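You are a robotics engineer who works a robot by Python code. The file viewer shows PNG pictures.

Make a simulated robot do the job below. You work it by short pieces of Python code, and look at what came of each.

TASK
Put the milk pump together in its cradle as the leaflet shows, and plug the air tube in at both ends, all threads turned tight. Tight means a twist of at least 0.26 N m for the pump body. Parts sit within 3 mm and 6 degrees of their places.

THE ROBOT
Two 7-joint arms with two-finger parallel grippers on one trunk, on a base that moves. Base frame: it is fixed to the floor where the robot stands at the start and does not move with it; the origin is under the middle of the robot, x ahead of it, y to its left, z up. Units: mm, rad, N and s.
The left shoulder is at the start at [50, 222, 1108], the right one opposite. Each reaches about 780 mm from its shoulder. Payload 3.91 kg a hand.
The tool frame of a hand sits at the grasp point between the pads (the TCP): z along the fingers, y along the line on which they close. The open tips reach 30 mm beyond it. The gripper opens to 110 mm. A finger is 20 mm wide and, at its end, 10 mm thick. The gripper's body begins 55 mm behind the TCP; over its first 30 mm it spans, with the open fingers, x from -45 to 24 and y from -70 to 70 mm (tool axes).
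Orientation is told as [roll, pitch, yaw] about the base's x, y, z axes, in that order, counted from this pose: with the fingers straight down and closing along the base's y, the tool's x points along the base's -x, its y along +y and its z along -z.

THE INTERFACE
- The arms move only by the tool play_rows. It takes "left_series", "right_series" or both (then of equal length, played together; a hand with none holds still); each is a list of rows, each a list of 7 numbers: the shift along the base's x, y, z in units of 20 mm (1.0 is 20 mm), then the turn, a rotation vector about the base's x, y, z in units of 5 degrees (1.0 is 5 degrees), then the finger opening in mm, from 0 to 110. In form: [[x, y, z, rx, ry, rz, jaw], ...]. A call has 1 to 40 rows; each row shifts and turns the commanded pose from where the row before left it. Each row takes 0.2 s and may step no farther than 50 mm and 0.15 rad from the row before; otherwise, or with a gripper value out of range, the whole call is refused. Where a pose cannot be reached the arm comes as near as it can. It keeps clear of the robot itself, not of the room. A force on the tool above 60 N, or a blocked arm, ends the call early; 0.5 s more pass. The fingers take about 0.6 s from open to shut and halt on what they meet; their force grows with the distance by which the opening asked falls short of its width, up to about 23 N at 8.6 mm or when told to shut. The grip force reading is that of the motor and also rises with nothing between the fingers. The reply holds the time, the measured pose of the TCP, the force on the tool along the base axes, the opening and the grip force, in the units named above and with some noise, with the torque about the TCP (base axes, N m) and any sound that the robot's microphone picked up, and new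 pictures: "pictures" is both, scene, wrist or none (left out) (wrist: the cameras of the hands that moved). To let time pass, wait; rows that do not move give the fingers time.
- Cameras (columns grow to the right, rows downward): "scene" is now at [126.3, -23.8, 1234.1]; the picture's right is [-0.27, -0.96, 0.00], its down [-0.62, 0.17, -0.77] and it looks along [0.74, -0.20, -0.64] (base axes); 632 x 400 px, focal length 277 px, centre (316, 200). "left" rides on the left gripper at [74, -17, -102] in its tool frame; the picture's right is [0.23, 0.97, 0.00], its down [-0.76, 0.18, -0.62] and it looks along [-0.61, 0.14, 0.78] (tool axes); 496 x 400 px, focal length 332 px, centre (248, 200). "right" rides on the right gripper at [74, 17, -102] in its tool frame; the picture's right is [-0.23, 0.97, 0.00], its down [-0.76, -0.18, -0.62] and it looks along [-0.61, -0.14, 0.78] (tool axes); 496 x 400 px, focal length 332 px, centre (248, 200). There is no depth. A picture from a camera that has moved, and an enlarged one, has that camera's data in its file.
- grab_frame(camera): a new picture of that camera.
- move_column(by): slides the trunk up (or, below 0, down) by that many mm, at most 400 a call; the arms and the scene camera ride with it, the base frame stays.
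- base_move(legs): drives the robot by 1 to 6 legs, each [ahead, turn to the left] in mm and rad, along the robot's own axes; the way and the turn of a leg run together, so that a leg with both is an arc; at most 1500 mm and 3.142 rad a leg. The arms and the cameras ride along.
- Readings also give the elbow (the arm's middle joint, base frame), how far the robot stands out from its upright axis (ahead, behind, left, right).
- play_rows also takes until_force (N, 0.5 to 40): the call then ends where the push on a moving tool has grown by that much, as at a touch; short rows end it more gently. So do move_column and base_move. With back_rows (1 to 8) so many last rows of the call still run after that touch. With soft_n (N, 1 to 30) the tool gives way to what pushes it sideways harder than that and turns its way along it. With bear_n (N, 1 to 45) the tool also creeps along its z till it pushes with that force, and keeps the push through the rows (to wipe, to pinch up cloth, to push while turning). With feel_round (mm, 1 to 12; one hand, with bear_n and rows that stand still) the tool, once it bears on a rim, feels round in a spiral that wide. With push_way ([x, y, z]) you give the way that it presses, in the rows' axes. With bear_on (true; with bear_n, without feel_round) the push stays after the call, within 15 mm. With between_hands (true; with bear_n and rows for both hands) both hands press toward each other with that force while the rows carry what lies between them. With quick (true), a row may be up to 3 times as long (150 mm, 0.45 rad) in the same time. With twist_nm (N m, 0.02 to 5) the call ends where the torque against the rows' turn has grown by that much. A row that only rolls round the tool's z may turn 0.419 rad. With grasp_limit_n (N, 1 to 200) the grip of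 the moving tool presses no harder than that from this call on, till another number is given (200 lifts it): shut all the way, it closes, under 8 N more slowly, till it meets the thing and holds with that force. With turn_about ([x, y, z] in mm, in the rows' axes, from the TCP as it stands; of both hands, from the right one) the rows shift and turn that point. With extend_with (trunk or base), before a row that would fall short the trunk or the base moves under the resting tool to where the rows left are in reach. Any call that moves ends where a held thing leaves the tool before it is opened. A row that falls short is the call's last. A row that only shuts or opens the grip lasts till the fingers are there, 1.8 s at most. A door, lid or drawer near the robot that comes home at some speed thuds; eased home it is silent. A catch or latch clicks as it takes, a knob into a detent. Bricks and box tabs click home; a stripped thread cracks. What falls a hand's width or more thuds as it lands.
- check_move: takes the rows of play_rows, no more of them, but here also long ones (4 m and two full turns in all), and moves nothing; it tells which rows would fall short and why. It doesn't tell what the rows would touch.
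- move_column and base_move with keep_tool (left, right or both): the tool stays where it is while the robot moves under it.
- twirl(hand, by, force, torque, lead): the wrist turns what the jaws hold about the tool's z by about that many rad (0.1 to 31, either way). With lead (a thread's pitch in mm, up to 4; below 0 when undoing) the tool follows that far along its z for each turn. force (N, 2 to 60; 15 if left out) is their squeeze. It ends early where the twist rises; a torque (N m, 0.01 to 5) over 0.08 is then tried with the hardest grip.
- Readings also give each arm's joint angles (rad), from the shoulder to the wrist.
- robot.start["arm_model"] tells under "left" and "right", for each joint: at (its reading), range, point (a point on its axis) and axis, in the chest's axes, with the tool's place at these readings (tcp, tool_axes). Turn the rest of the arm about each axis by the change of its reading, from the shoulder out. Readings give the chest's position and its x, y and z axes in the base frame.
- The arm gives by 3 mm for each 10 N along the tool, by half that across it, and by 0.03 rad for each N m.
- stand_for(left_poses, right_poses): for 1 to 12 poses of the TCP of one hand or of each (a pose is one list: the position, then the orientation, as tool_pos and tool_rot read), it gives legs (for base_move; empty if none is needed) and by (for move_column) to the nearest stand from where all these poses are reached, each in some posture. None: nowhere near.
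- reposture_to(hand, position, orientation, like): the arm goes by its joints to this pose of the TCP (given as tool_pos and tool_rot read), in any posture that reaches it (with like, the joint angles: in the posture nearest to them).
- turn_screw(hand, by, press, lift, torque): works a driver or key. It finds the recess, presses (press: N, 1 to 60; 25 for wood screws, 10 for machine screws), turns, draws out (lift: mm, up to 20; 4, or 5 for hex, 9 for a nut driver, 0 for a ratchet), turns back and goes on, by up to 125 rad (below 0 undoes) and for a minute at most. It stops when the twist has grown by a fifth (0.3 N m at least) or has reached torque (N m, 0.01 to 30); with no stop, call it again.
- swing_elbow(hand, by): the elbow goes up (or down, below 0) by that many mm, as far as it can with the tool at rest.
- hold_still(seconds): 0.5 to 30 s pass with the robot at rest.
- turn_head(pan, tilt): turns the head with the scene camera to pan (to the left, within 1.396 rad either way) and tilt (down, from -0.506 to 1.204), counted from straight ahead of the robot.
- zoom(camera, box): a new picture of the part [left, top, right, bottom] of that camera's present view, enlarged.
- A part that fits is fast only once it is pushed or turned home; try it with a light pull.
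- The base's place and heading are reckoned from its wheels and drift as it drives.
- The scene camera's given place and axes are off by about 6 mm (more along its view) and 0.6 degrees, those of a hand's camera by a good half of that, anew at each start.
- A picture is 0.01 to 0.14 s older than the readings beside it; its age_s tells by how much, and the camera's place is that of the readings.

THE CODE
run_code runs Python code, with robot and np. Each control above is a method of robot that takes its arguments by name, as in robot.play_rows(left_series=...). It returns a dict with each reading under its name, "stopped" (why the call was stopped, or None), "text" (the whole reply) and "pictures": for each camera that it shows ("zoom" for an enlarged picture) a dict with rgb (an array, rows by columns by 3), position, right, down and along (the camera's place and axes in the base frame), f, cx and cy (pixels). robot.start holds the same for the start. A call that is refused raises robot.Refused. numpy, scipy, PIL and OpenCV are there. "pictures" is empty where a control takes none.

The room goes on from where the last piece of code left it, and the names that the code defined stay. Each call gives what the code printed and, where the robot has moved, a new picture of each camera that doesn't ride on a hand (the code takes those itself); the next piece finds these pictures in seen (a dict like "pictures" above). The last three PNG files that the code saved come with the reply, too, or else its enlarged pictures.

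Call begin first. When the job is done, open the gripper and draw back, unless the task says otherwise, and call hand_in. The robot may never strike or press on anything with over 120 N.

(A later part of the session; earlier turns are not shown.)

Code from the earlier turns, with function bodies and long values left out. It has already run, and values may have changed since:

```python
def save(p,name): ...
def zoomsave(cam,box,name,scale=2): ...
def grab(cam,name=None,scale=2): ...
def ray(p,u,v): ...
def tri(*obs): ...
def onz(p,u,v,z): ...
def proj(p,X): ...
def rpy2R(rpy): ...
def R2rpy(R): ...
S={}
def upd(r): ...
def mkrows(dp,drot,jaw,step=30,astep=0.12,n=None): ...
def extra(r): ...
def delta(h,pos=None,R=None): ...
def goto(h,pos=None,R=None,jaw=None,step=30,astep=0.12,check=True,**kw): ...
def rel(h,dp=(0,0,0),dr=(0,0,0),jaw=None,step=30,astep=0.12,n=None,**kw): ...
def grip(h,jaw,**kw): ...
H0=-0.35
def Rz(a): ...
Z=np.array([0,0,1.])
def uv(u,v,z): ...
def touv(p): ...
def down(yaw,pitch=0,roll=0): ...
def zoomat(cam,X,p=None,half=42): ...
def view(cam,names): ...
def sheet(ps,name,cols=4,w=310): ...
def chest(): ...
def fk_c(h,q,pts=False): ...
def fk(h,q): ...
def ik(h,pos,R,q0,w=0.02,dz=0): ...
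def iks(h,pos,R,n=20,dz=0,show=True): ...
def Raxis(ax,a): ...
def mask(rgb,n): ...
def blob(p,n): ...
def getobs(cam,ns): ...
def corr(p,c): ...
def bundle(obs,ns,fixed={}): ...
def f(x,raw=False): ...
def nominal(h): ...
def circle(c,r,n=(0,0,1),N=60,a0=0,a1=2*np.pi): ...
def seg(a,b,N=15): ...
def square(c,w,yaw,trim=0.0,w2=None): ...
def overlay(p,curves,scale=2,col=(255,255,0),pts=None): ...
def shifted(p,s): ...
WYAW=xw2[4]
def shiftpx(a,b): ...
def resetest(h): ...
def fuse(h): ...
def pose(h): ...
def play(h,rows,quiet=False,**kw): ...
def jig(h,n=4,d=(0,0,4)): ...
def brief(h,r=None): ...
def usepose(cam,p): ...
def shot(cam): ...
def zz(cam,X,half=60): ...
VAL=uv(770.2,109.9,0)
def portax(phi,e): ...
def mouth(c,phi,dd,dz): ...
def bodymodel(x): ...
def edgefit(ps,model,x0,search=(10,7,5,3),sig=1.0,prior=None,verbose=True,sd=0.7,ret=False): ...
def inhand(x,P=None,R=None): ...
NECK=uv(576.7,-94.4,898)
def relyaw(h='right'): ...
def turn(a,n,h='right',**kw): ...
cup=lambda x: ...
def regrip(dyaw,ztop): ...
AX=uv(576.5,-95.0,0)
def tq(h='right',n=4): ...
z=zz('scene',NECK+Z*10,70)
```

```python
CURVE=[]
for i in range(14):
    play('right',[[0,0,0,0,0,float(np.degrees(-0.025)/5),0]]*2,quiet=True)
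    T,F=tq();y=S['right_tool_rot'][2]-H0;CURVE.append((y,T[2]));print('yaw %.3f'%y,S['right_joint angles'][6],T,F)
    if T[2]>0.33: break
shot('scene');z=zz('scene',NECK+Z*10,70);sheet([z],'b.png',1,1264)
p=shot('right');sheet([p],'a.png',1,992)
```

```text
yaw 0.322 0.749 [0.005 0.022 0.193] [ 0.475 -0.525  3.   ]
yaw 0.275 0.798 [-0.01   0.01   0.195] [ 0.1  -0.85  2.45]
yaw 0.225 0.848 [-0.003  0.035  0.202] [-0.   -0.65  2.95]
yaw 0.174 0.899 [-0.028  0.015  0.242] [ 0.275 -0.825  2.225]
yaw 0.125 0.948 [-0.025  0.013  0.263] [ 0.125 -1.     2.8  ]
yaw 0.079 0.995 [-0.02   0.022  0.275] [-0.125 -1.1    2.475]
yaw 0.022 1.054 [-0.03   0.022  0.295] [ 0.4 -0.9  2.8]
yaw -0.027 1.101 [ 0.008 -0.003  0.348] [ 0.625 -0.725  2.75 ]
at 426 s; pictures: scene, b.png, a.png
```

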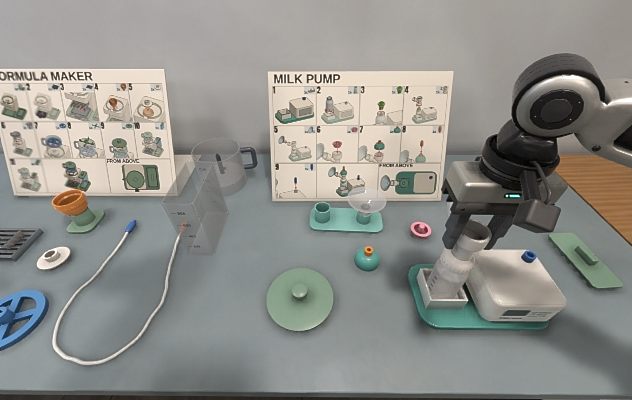

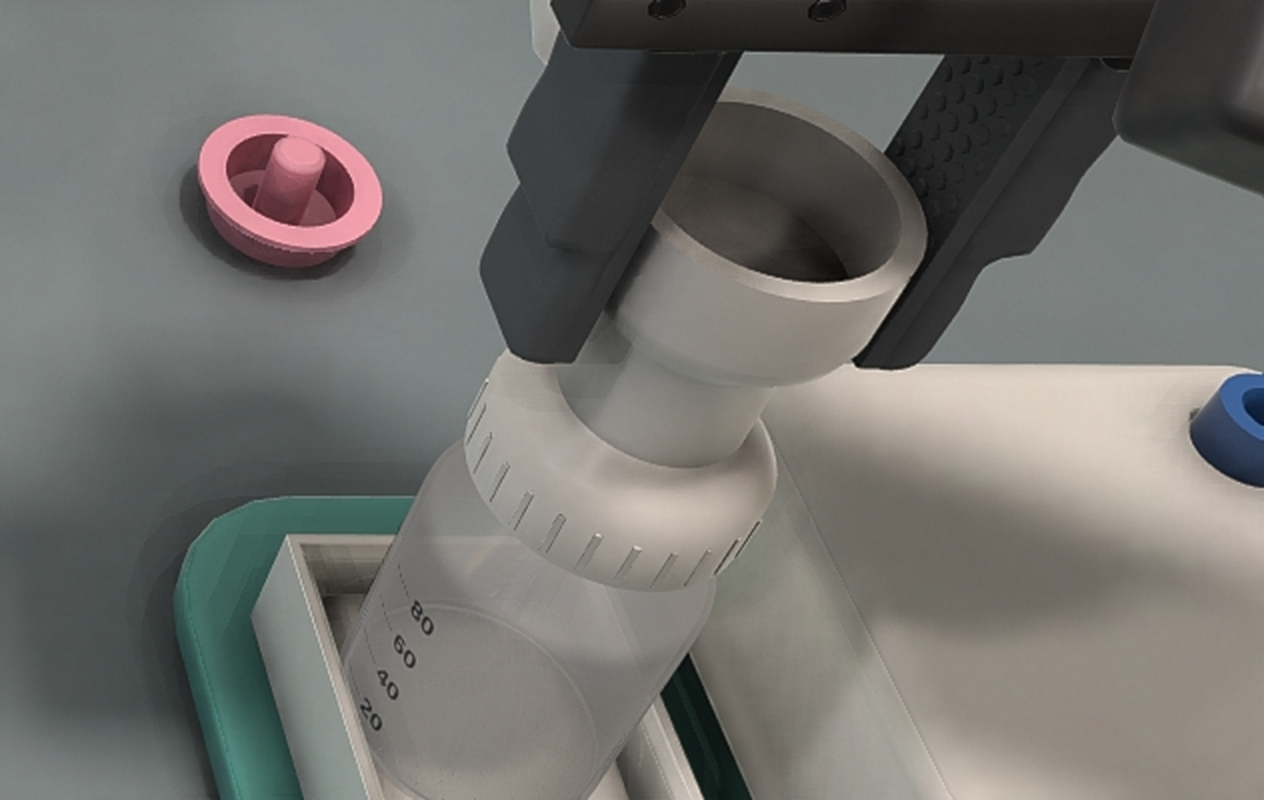

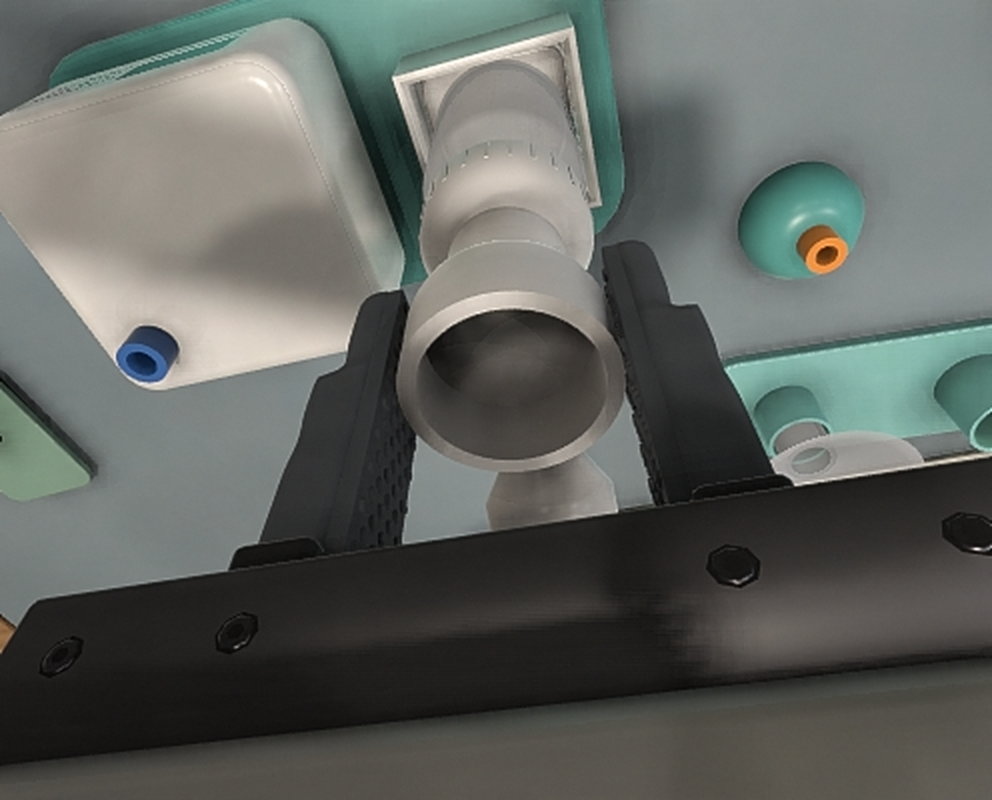

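```python
def unturn(a,n,lead=0.41):
    r=play('right',[[0,0,lead*a/n/20,0,0,float(np.degrees(a)/5/n),0]]*n,quiet=True)
    print('yaw %.3f'%relyaw(),'uvz',touv(pose('right')[0]).round(1),'F',S['right_contact_force'],'T',S['right_wrist_torque'],'gap',S['right_finger_gap'],'q7',S['right_joint angles'][6],r['stopped'])
    return r
rel('right',(0,0,0.6),quiet=True)
for i in range(3): unturn(0.05,2)
shot('scene');z=zz('scene',NECK+Z*10,70);sheet([z],'a.png',1,1264)
for i in range(3): unturn(0.2,4)
for i in range(4): unturn(0.78,8)
shot('scene');z=zz('scene',NECK+Z*10,70);sheet([z],'b.png',1,1264)
```

```text
yaw 0.020 uvz [577.5 -94.7 963. ] F [0.6, -0.1, 0.7] T [-0.03, -0.16, -0.02] gap 43.5 q7 1.058 None
yaw 0.061 uvz [577.5 -94.7 963. ] F [-0.8, -0.6, 0.6] T [-0.05, -0.03, -0.26] gap 43.5 q7 1.019 None
yaw 0.103 uvz [577.6 -94.5 963. ] F [0.4, 0.6, 0.3] T [0.01, 0.0, -0.57] gap 43.5 q7 0.981 None
yaw 0.302 uvz [577.6 -94.5 963. ] F [0.0, 0.4, 2.4] T [0.0, 0.07, -0.4] gap 43.5 q7 0.768 None
yaw 0.507 uvz [577.6 -94.5 963. ] F [-0.4, 0.2, 0.2] T [0.0, 0.02, -0.23] gap 43.5 q7 0.557 None
yaw 0.708 uvz [577.6 -94.5 963.1] F [0.4, 0.0, 1.7] T [0.0, 0.02, -0.12] gap 43.5 q7 0.358 None
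yaw 1.494 uvz [577.7 -94.5 963.3] F [0.7, -0.2, 3.0] T [0.01, 0.0, -0.02] gap 43.5 q7 -0.435 None
yaw 2.275 uvz [577.6 -94.5 963.6] F [-0.1, -0.4, 2.8] T [0.0, 0.1, -0.03] gap 43.5 q7 -1.208 None
yaw 3.055 uvz [577.5 -94.3 964. ] F [-0.8, -0.6, 3.4] T [-0.1, 0.04, -0.03] gap 43.5 q7 -1.984 None
yaw -2.445 uvz [577.4 -94.5 964.3] F [-0.6, -0.8, 5.8] T [-0.11, 0.04, -0.05] gap 43.5 q7 -2.766 None
at 440 s; pictures: scene, a.png, b.png
```

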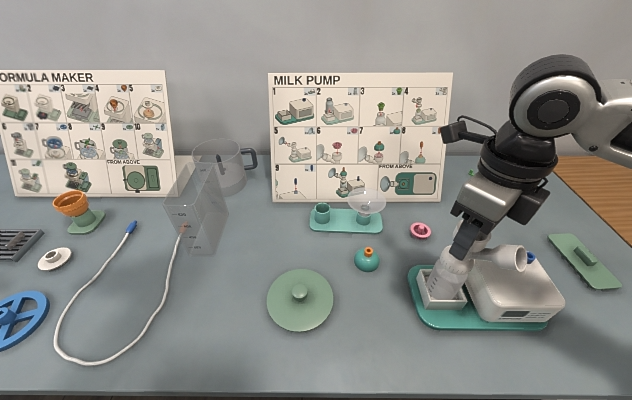

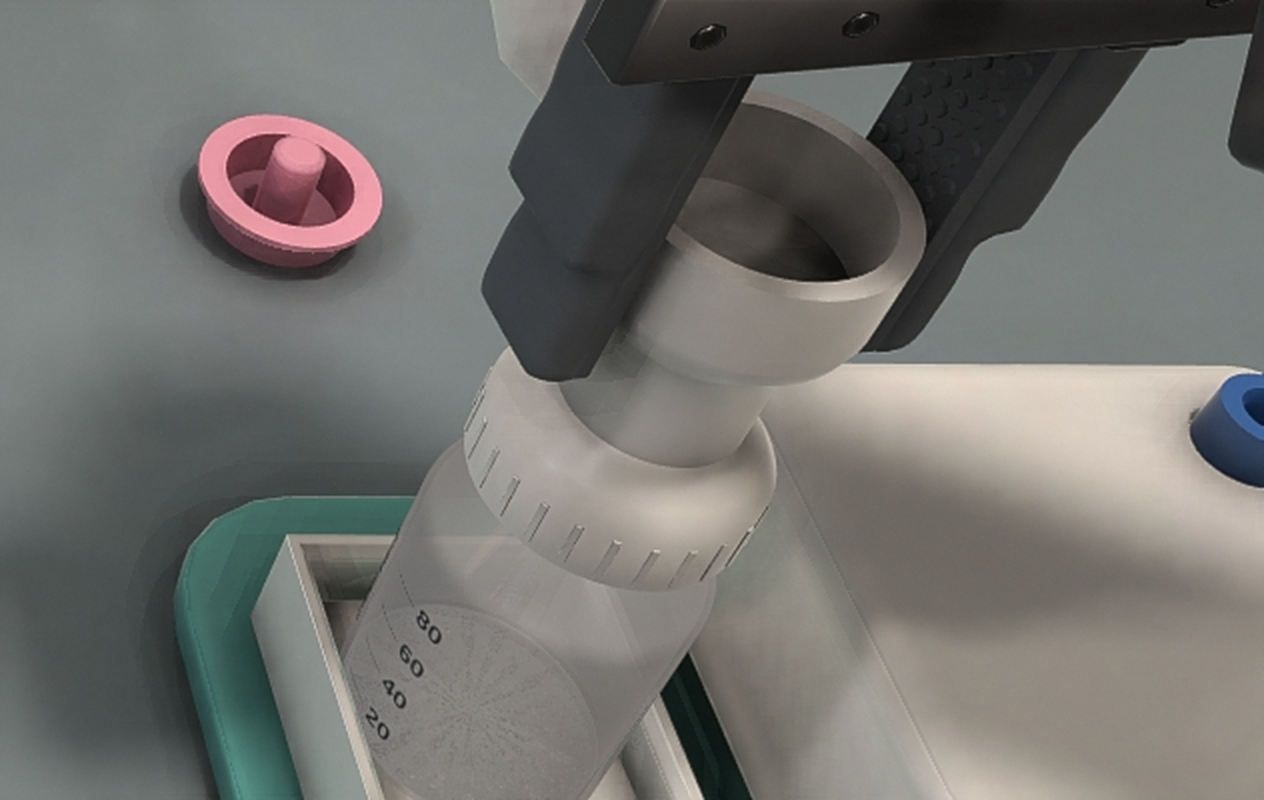

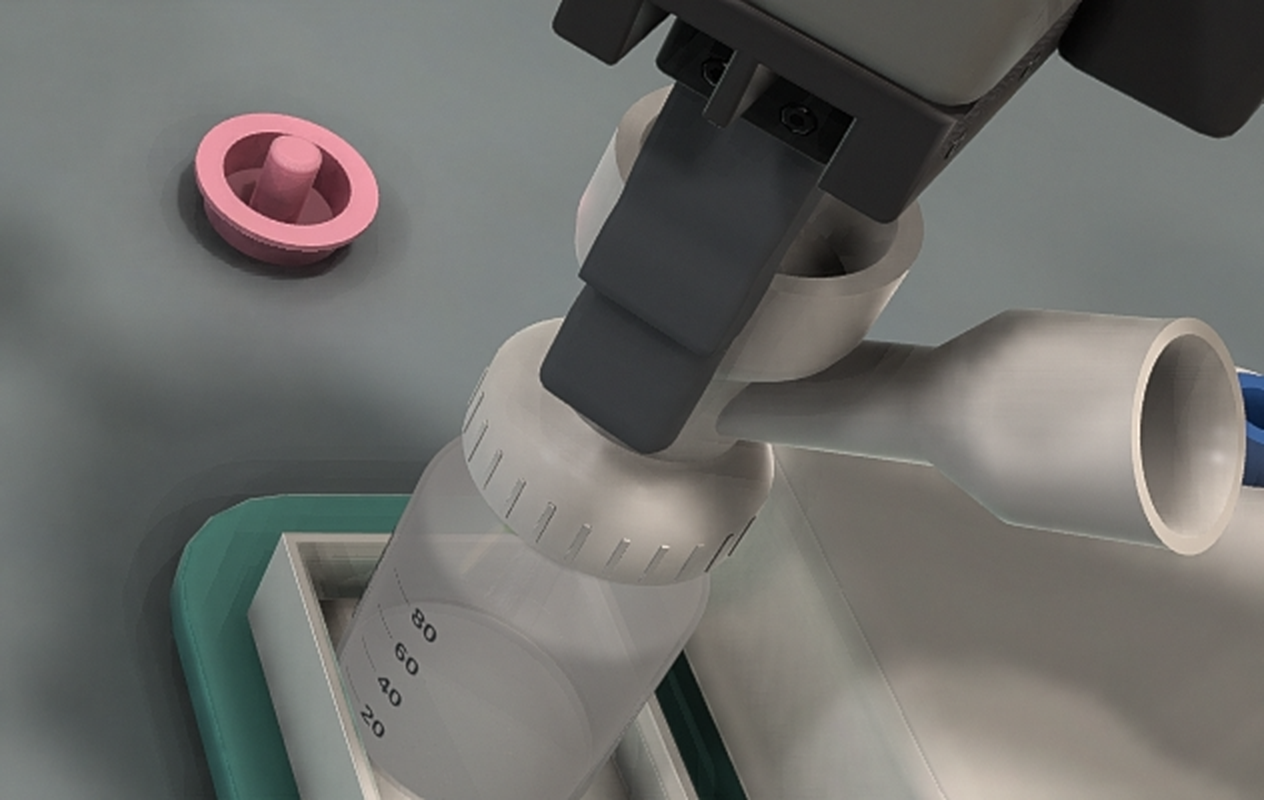

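```python
regrip(-np.pi,965.7)
for i in range(4): unturn(0.785,8,0.55)
regrip(-np.pi,967.2)
for i in range(4): unturn(0.8,8,0.55)
shot('scene');z=zz('scene',NECK+Z*10,70);sheet([z],'b.png',1,1264)
```

```text
fit [ 509.04  -286.766  966.259] median res px 0.23 n 120 shifts [-0.  0.]
cup [576.51  -94.831 966.259]
  >> right joints allow a turn about the tool's z of: [2.618, -3.316]
right uvz [576.6 -94.9 963.5] rot [0.003 0.002 0.352] F [-0.5  0.5 -0.2] T [-0.02 -0.01  0.03] gap 43.5 grip 22.4 stop None
yaw 1.484 uvz [576.5 -94.7 963.7] F [0.1, -0.5, 0.2] T [0.0, 0.02, -0.05] gap 43.5 q7 -0.414 None
yaw 2.267 uvz [576.5 -94.8 964.4] F [0.8, -0.5, -0.4] T [-0.03, 0.05, -0.02] gap 43.5 q7 -1.192 None
yaw 3.054 uvz [576.4 -94.8 964.9] F [0.0, -0.7, -0.5] T [-0.09, 0.07, -0.01] gap 43.5 q7 -1.981 None
yaw -2.443 uvz [576.2 -94.9 965.4] F [1.3, -1.8, -0.9] T [-0.21, -0.1, -0.04] gap 43.5 q7 -2.766 None
fit [ 508.82  -286.025  966.311] median res px 0.21 n 119 shifts [-0.  0.]
cup [576.049 -94.211 966.311]
  >> right joints allow a turn about the tool's z of: [2.618, -3.316]
right uvz [576.1 -95.2 965.4] rot [ 0.003 -0.006  0.348] F [0.4 1.3 0. ] T [0.   0.   0.03] gap 43.3 grip 22.2 stop None
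yaw 1.500 uvz [576.3 -95.  965.8] F [0.1, -0.8, -1.8] T [-0.2, 0.1, -0.04] gap 43.3 q7 -0.429 None
yaw 2.297 uvz [576.2 -94.7 966.4] F [-0.7, -1.1, -1.3] T [-0.11, 0.05, -0.03] gap 43.3 q7 -1.218 None
yaw 3.097 uvz [576.4 -94.8 966.9] F [-1.0, -0.4, -1.1] T [-0.01, -0.04, 0.01] gap 43.3 q7 -2.023 None
yaw -2.383 uvz [576.2 -94.8 967.5] F [0.1, -0.5, -1.4] T [0.0, -0.02, 0.0] gap 43.3 q7 -2.831 None
at 489 s; pictures: scene, b.png
```

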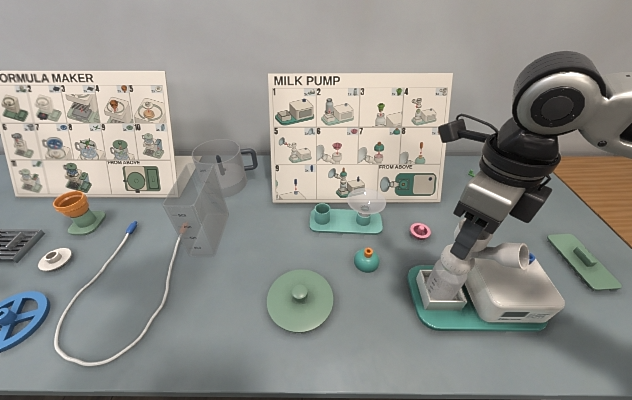

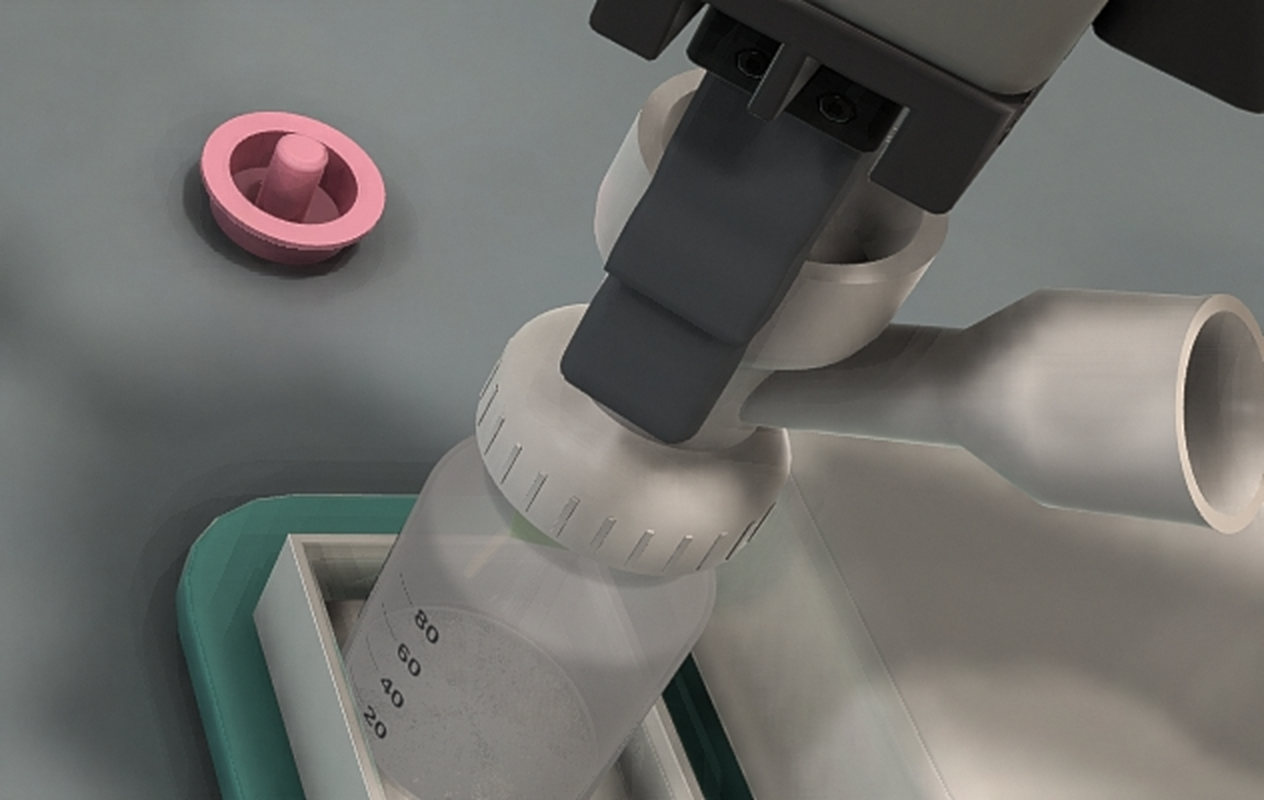

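```python
r=rel('right',(0,0,6),step=1,until_force=4)
shot('scene');z=zz('scene',NECK+Z*10,70);sheet([z],'b.png',1,1264)
```

```text
>> right joints allow a turn about the tool's z of: [5.76, -0.175]
right uvz [576.1 -94.8 973.6] rot [ 0.    -0.001 -2.731] F [ 0.3 -0.6 -0.9] T [ 0.02 -0.03  0.03] gap 43.3 grip 21.9 stop None
at 491 s; pictures: scene, b.png
```

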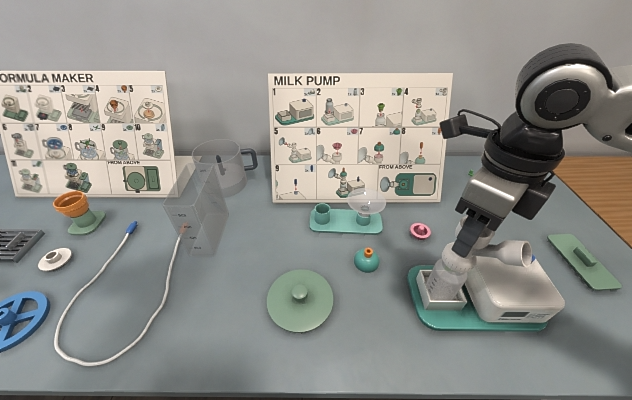

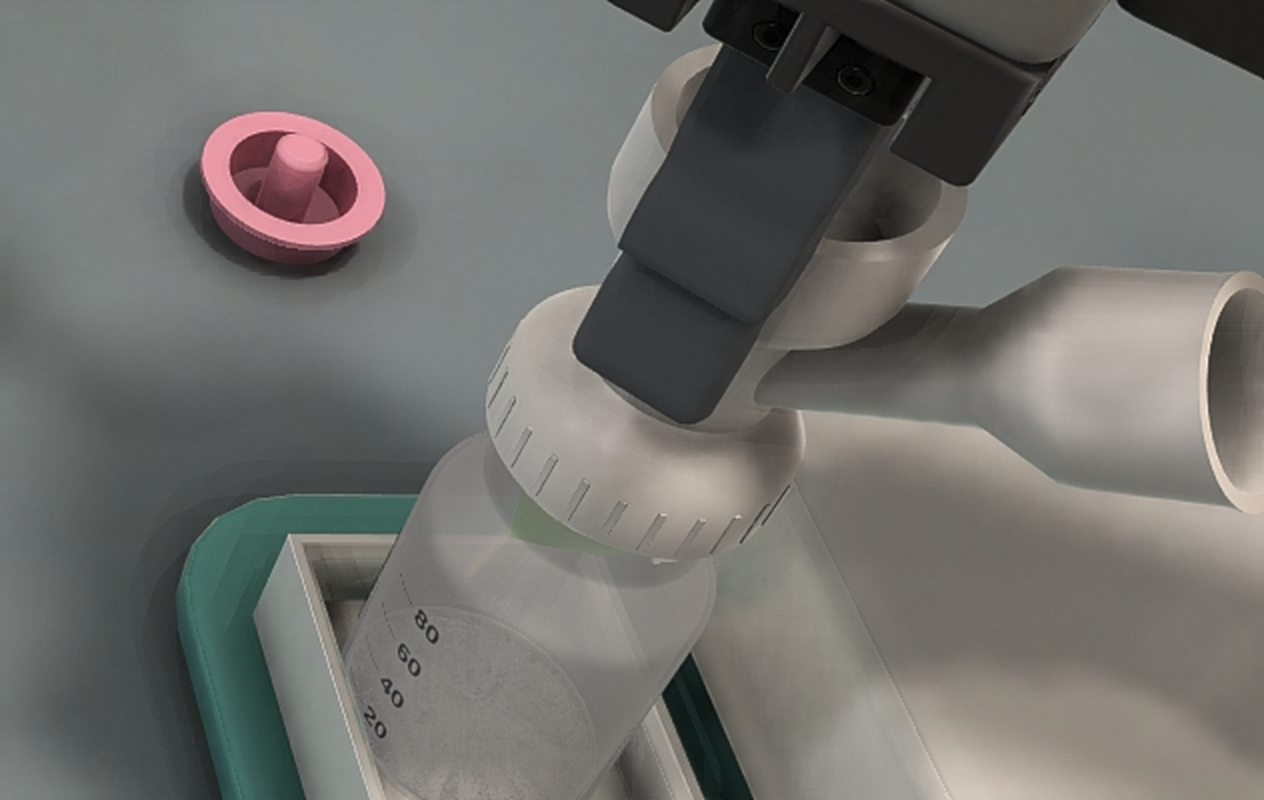

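```python
rel('right',(0,0,40),step=6,quiet=True)
shot('scene');z=zz('scene',NECK+Z*10,70);sheet([z],'a.png',1,1264)
PARK=uv(515,25,0)
goto('right',AX+Z*1015,down(H0+2.7),quiet=True)
goto('right',PARK+Z*1010,down(H0+1.57),step=20,quiet=True)
goto('right',PARK+Z*870,down(H0+1.57),step=15,quiet=True)
r=rel('right',(0,0,-25),step=2,until_force=3)
assert r['stopped']
grip('right',66,quiet=True);ZPARK=pose('right')[0][2]
rel('right',(0,0,130),step=20,quiet=True)
goto('right',np.r_[AX[:2],985],down(WYAW),jaw=32,quiet=True);jig('right',2)
shot('right');z=zz('right',NECK,65)
vmodel=lambda x:[circle([x[0],x[1],910.5],7.52),circle([x[0],x[1],901.8],18.4)]
xc=edgefit([z],vmodel,AX[:2],sd=0.01);print(touv(np.r_[xc,0]))
sheet([overlay(z,vmodel(xc))],'b.png',1,992)
```

```text
>> right joints allow a turn about the tool's z of: [3.142, -2.967] | stopped in row 11 (right hand): the force on the tool changed by as much as was asked; the commanded pose now lies on the row's line, as far along as the tool got
right uvz [514.2  26.2 853.1] rot [-0.004  0.001  1.215] F [0.2 0.  0.7] T [-0.01  0.    0.01] gap 43.3 grip 22.4 stop stopped in row 11 (right hand): the force on the tool changed by as much as was asked; the commanded pose now lies on the row's line, as far along as the tool got
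fit [ 508.127 -285.435] median res px 0.67 n 120 shifts [0. 0.]
[575.196 -93.894   0.   ]
at 512 s; pictures: scene, a.png, b.png
```

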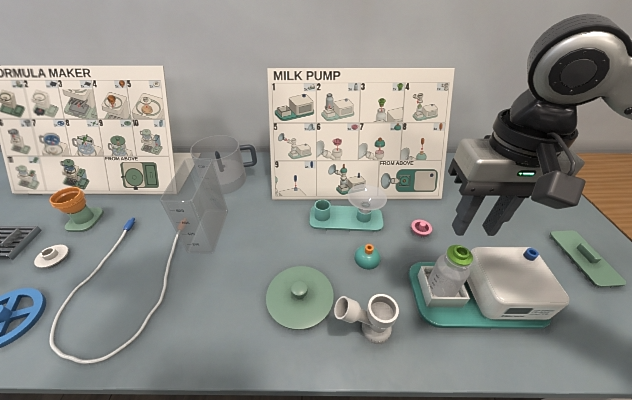

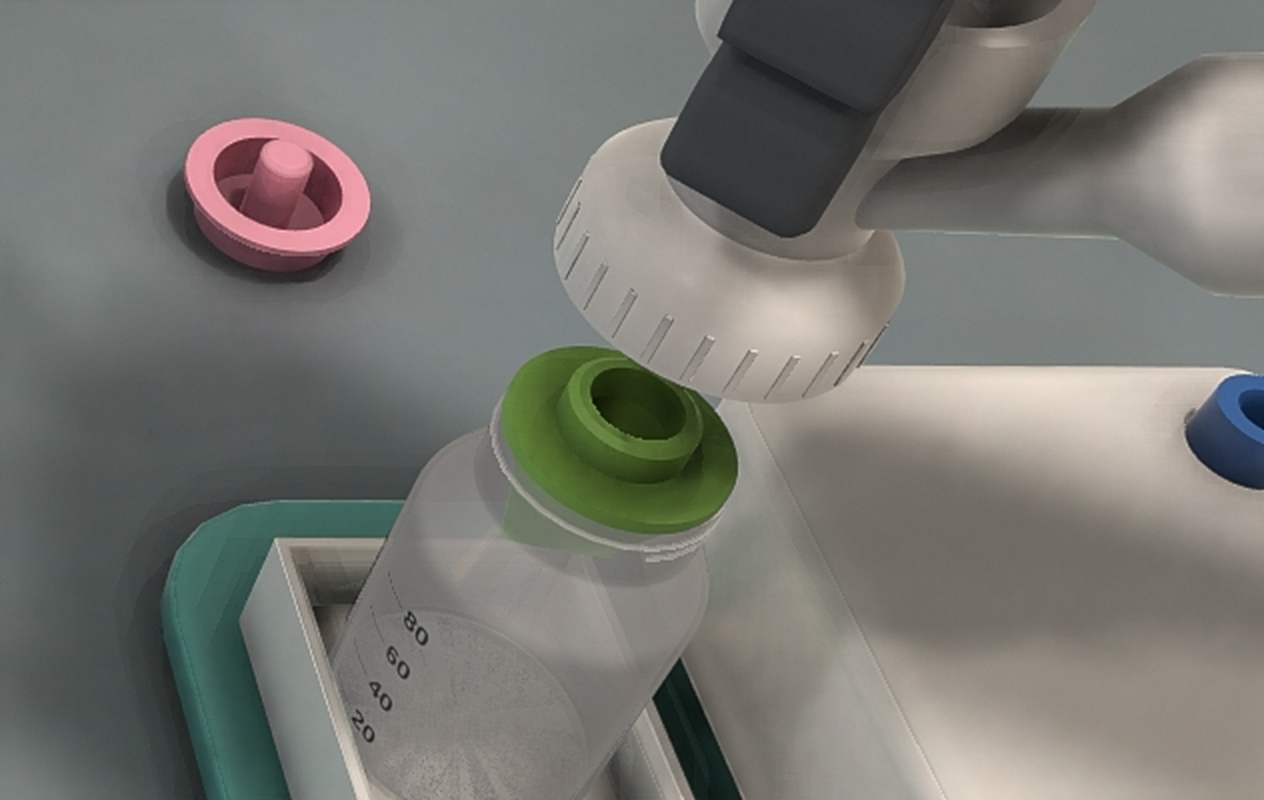

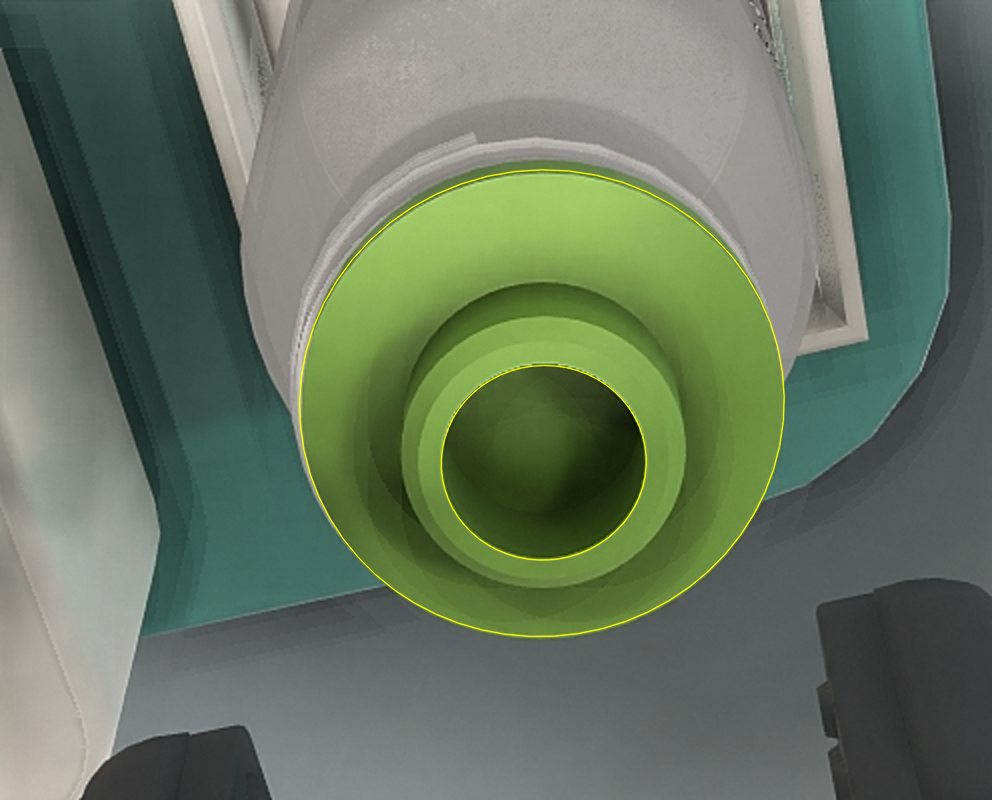

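```python
P=uv(575.8,-94.3,0)
goto('right',P+Z*944,down(WYAW),jaw=30,step=10,quiet=True)
r=rel('right',(0,0,-16),step=1,until_force=2);assert r['stopped']
rel('right',(0,0,0.6),quiet=True);grip('right',0,grasp_limit_n=12)
rel('right',(0,0,12),step=2,quiet=True);rel('right',(0,0,55),step=10,quiet=True)
goto('right',VAL+Z*990,down(H0),step=25,quiet=True)
goto('right',VAL+Z*900,down(H0),step=20,quiet=True);jig('right',2);goto('right',VAL+Z*895,down(H0),quiet=True)
r=rel('right',(0,0,-46),step=2.5,until_force=2.5);assert r['stopped']
shot('scene');z=zz('scene',VAL+Z*825,50);sheet([z],'a.png',1,1264)
```

```text
>> right joints allow a turn about the tool's z of: [1.92, -4.014] | stopped in row 13 (right hand): the force on the tool changed by as much as was asked; the commanded pose now lies on the row's line, as far along as the tool got
right uvz [576.7 -93.5 932.7] rot [-0.004  0.004 -0.365] F [-0.1  0.3  0. ] T [ 0.01 -0.02  0.  ] gap 29.7 grip 0.0 stop stopped in row 13 (right hand): the force on the tool changed by as much as was asked; the commanded pose now lies on the row's line, as far along as the tool got
  >> right joints allow a turn about the tool's z of: [1.92, -4.014]
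right uvz [575.5 -93.4 933.9] rot [-0.004  0.004 -0.365] F [-0.3  0.3 -0.2] T [-0.03  0.01  0.03] gap 20.1 grip 10.9 stop None
  >> right joints allow a turn about the tool's z of: [2.269, -3.665] | stopped in row 18 (right hand): the force on the tool changed by as much as was asked; the commanded pose now lies on the row's line, as far along as the tool got
right uvz [769.3 111.  855.2] rot [ 0.004 -0.001 -0.349] F [-0.8  0.1  0.6] T [-0.01  0.   -0.03] gap 20.1 grip 10.9 stop stopped in row 18 (right hand): the force on the tool changed by as much as was asked; the commanded pose now lies on the row's line, as far along as the tool got
at 533 s; pictures: scene, a.png
```

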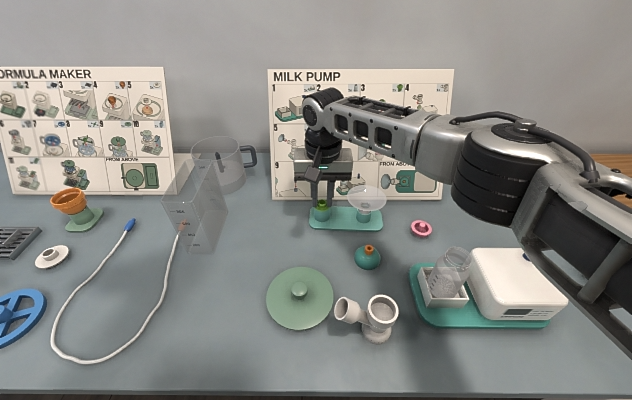

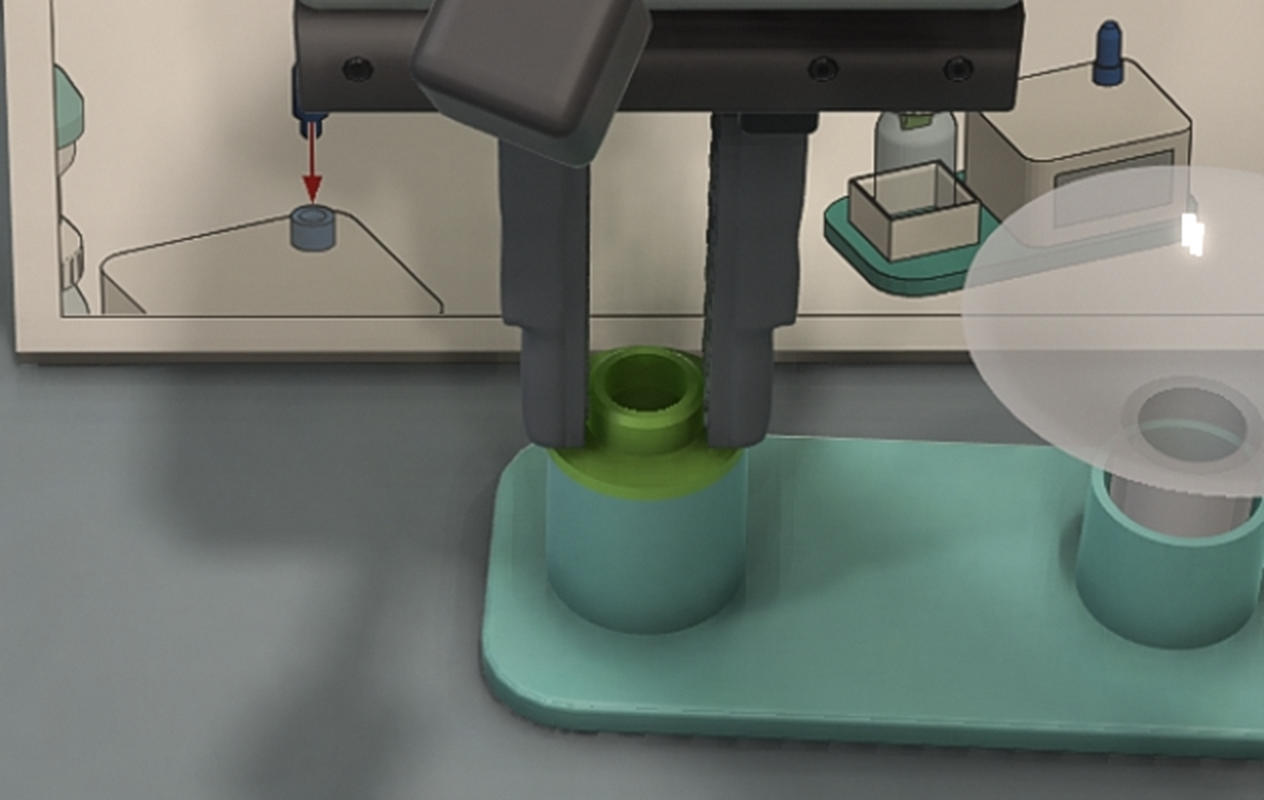

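```python
grip('right',32,quiet=True);rel('right',(0,0,130),step=20,quiet=True)
goto('right',AX+Z*985,down(H0+0.8),jaw=64,step=25,quiet=True);jig('right',2)
goto('right',AX+Z*940,down(H0+0.8),step=15,quiet=True)
r=goto('right',AX+Z*884,down(H0+0.8),step=6,until_force=3);assert not r['stopped']
grip('right',0,grasp_limit_n=16)
r=rel('right',(0,0,45),step=3,until_force=6)
p=shot('right');sheet([p],'a.png',1,992)
shot('scene');z=zz('scene',NECK-Z*40,70);sheet([z],'b.png',1,1264)
```

```text
>> right joints allow a turn about the tool's z of: [2.793, -3.142]
right uvz [576.4 -95.1 884. ] rot [ 0.005 -0.004  0.448] F [-0.3  0.1  0.6] T [ 0.01 -0.01  0.02] gap 63.9 grip 0.0 stop None
  >> right joints allow a turn about the tool's z of: [2.793, -3.142]
right uvz [576.4 -95.2 884. ] rot [0.001 0.003 0.455] F [-0.5 -1.1  0.8] T [-0.01  0.   -0.01] gap 47.9 grip 13.7 stop None
  >> right joints allow a turn about the tool's z of: [2.618, -3.142]
right uvz [576.3 -95.2 929.2] rot [0.001 0.003 0.455] F [ 0.2  0.  -0.4] T [-0.01 -0.02 -0.01] gap 47.9 grip 13.1 stop None
at 551 s; pictures: scene, a.png, b.png
```

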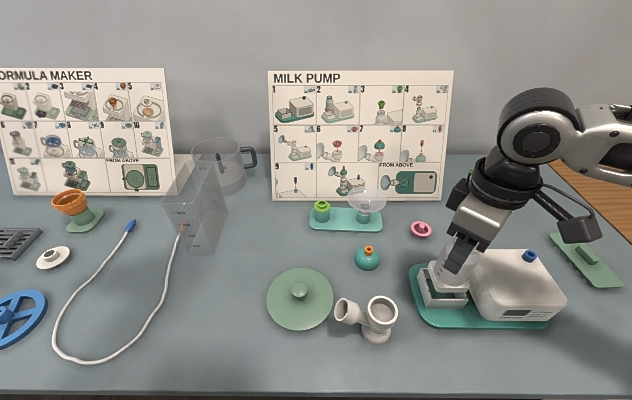

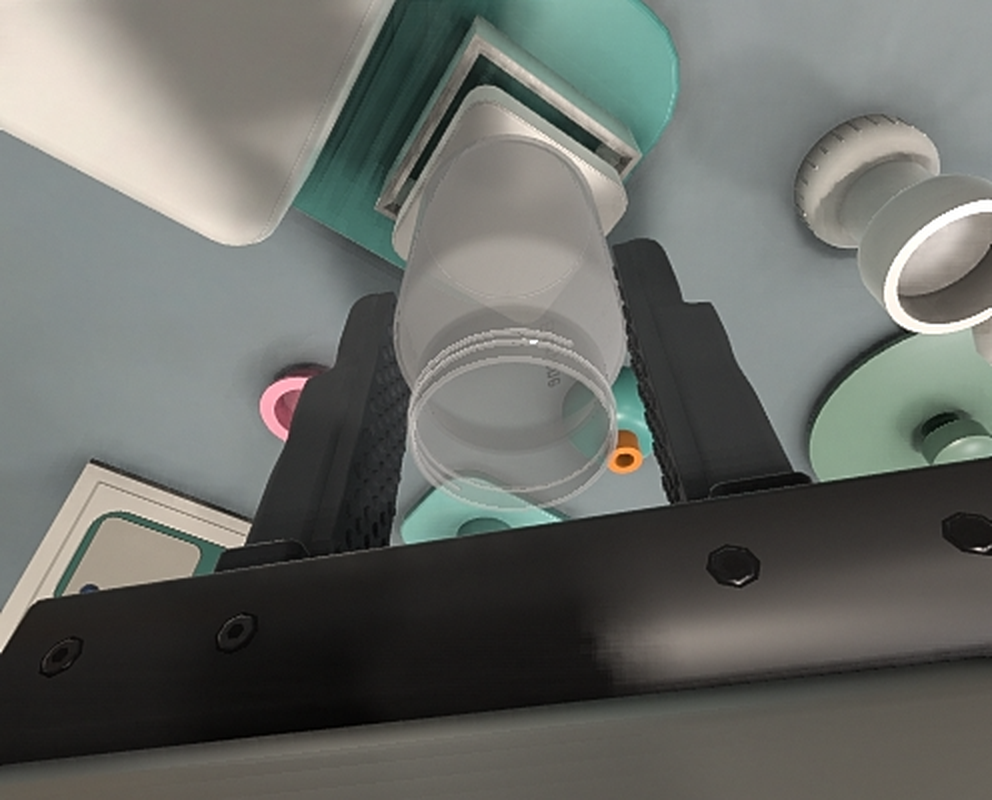

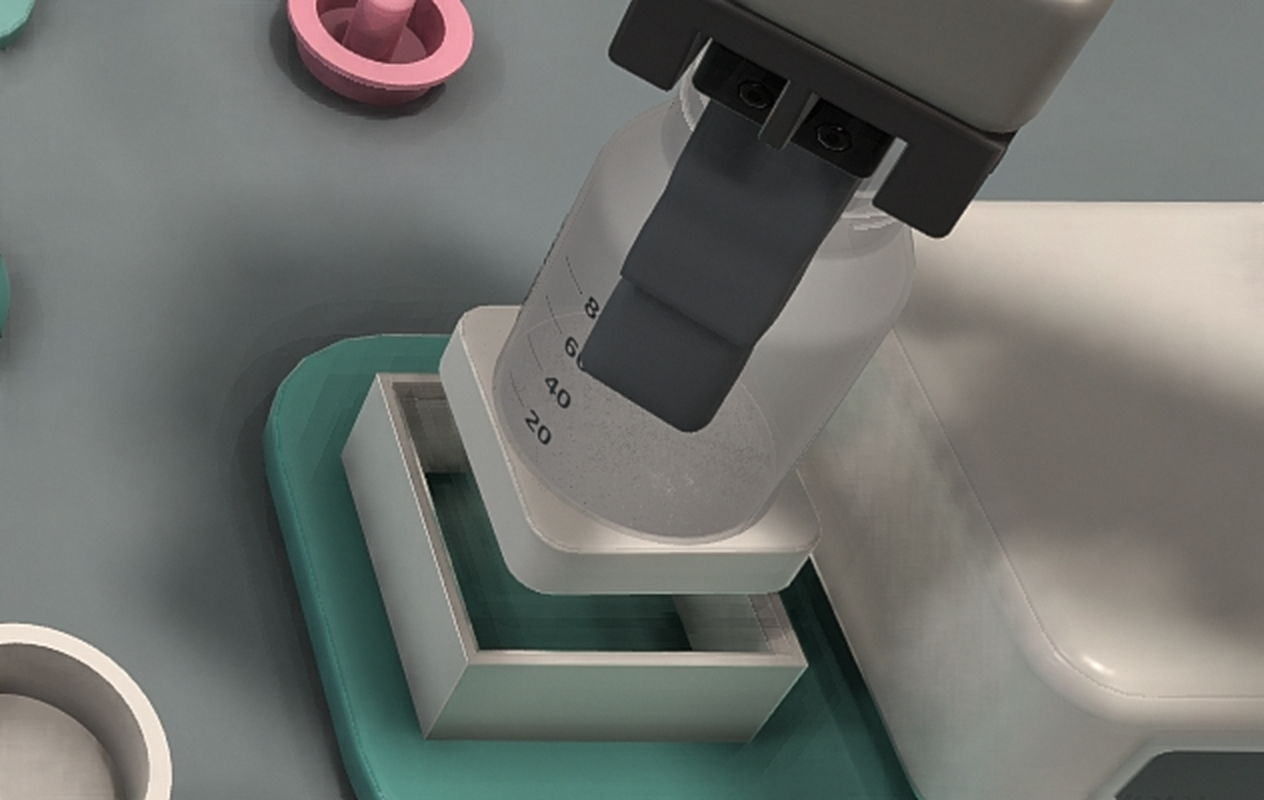

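```python
rel('right',(0,0,25),step=10,quiet=True)
goto('right',AX+Z*954,down(H0+0.8+np.pi/2-0.012),quiet=True);jig('right',3)
goto('right',AX+Z*922,down(H0+0.8+np.pi/2-0.012),step=8,quiet=True)
r=rel('right',(0,0,-44),step=2.5,until_force=5)
shot('scene');z=zz('scene',NECK-Z*40,70);sheet([z],'b.png',1,1264)
```

```text
>> right joints allow a turn about the tool's z of: [4.363, -1.571] | stopped in row 18 (right hand): the force on the tool changed by as much as was asked; the commanded pose now lies on the row's line, as far along as the tool got
right uvz [577.3 -95.6 883.3] rot [-0.004  0.002  2.01 ] F [ 0.9 -1.   0.1] T [-0.01  0.    0.02] gap 47.9 grip 13.7 stop stopped in row 18 (right hand): the force on the tool changed by as much as was asked; the commanded pose now lies on the row's line, as far along as the tool got
at 564 s; pictures: scene, b.png
```

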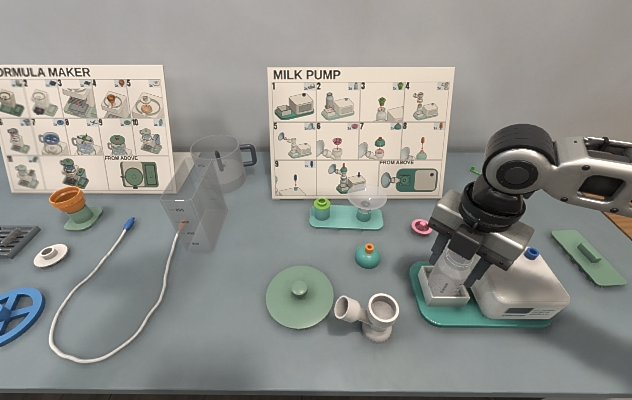

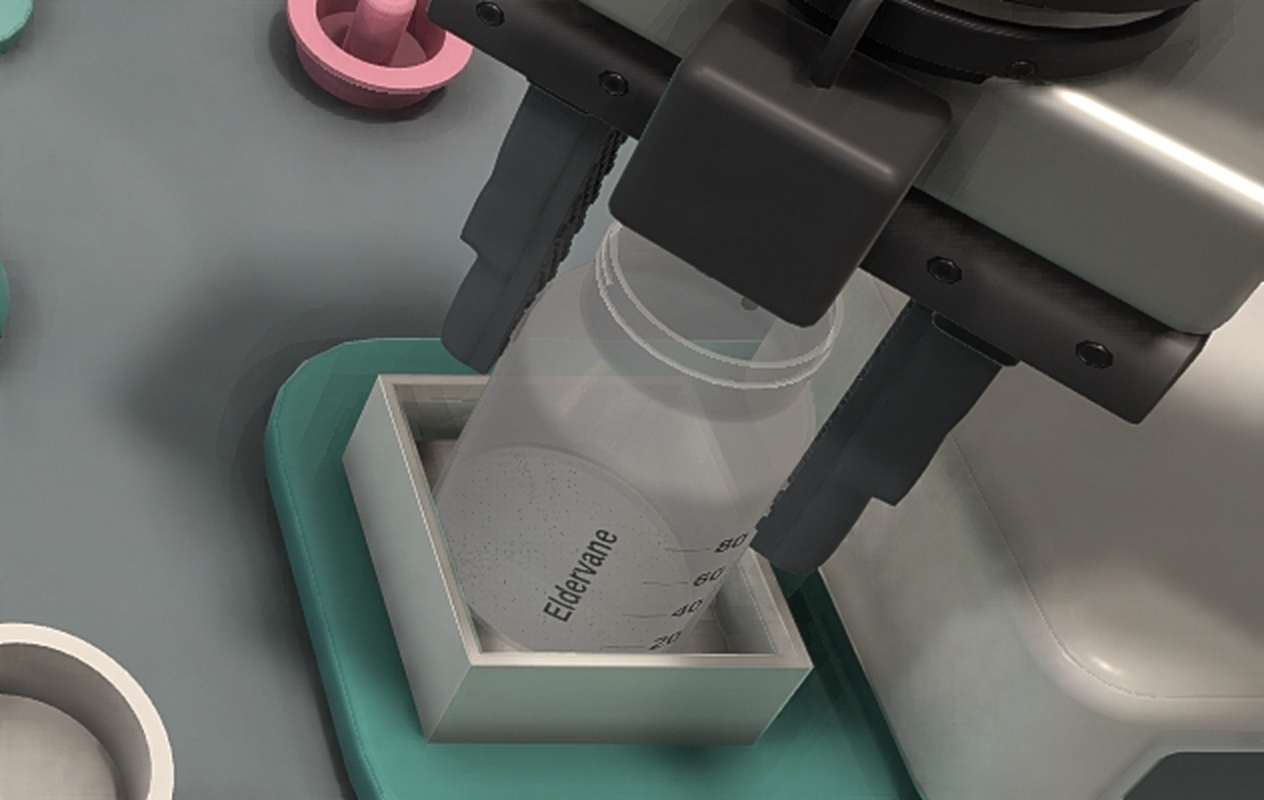

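```python
r=rel('right',(0,0,-4),step=1,until_force=7,quiet=True)
grip('right',62,quiet=True);rel('right',(0,0,100),step=15,quiet=True)
goto('right',VAL+Z*985,down(H0),jaw=30,step=25,quiet=True)
goto('right',VAL+Z*900,down(H0),step=20,quiet=True);jig('right',2)
shot('right');z=zz('right',VAL+Z*825,65)
vm2=lambda x:[circle([x[0],x[1],832],7.52),circle([x[0],x[1],823.3],18.4)]
xc=edgefit([z],vm2,VAL[:2],sd=0.01);print(touv(np.r_[xc,0]))
P=np.r_[(xc+VAL[:2])/2,0]
goto('right',P+Z*866,down(H0),step=10,quiet=True)
r=rel('right',(0,0,-16),step=1,until_force=2);assert r['stopped']
rel('right',(0,0,0.6),quiet=True);grip('right',0,grasp_limit_n=12)
rel('right',(0,0,15),step=3,quiet=True);rel('right',(0,0,45),step=10,quiet=True)
goto('right',uv(740,90,1000),down(H0),step=20,quiet=True)
goto('right',AX+Z*990,down(WYAW),step=25,quiet=True);jig('right',3)
goto('right',AX+Z*968,down(WYAW),step=10,quiet=True)
r=rel('right',(0,0,-44),step=2.5,until_force=2.5)
r=rel('right',(0,0,-4),step=1,until_force=5)
shot('scene');z=zz('scene',NECK,50);sheet([z],'b.png',1,1264)
```

```text
>> stopped in row 4 (right hand): the force on the tool changed by as much as was asked; the commanded pose now lies on the row's line, as far along as the tool got
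fit [ 761.456 -158.987] median res px 0.49 n 109 shifts [0. 0.]
[769.807 111.753   0.   ]
  >> right joints allow a turn about the tool's z of: [2.269, -3.665] | stopped in row 12 (right hand): the force on the tool changed by as much as was asked; the commanded pose now lies on the row's line, as far along as the tool got
right uvz [768.8 110.8 854.8] rot [ 0.     0.005 -0.354] F [-0.2 -0.5  0.7] T [ 0.01  0.   -0.02] gap 29.8 grip 0.1 stop stopped in row 12 (right hand): the force on the tool changed by as much as was asked; the commanded pose now lies on the row's line, as far along as the tool got
  >> right joints allow a turn about the tool's z of: [2.269, -3.665]
right uvz [769.  110.1 856.2] rot [ 0.001  0.005 -0.354] F [ 0.1 -0.1  0.5] T [-0.02  0.    0.01] gap 20.3 grip 11.0 stop None
  >> right joints allow a turn about the tool's z of: [1.92, -4.014] | stopped in row 16 (right hand): the force on the tool changed by as much as was asked; the commanded pose now lies on the row's line, as far along as the tool got
right uvz [575.7 -95.3 934. ] rot [-0.004 -0.001 -0.367] F [-0.9 -0.2  0.7] T [-0.04  0.    0.  ] gap 19.8 grip 10.8 stop stopped in row 16 (right hand): the force on the tool changed by as much as was asked; the commanded pose now lies on the row's line, as far along as the tool got
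  >> right joints allow a turn about the tool's z of: [1.92, -4.014] | stopped in row 4 (right hand): the force on the tool changed by as much as was asked; the commanded pose now lies on the row's line, as far along as the tool got
right uvz [577.8 -95.5 932.8] rot [-0.004 -0.001 -0.367] F [-0.4  1.1  0.3] T [-0.01 -0.01 -0.01] gap 19.8 grip 10.8 stop stopped in row 4 (right hand): the force on the tool changed by as much as was asked; the commanded pose now lies on the row's line, as far along as the tool got
at 599 s; pictures: scene, b.png
```

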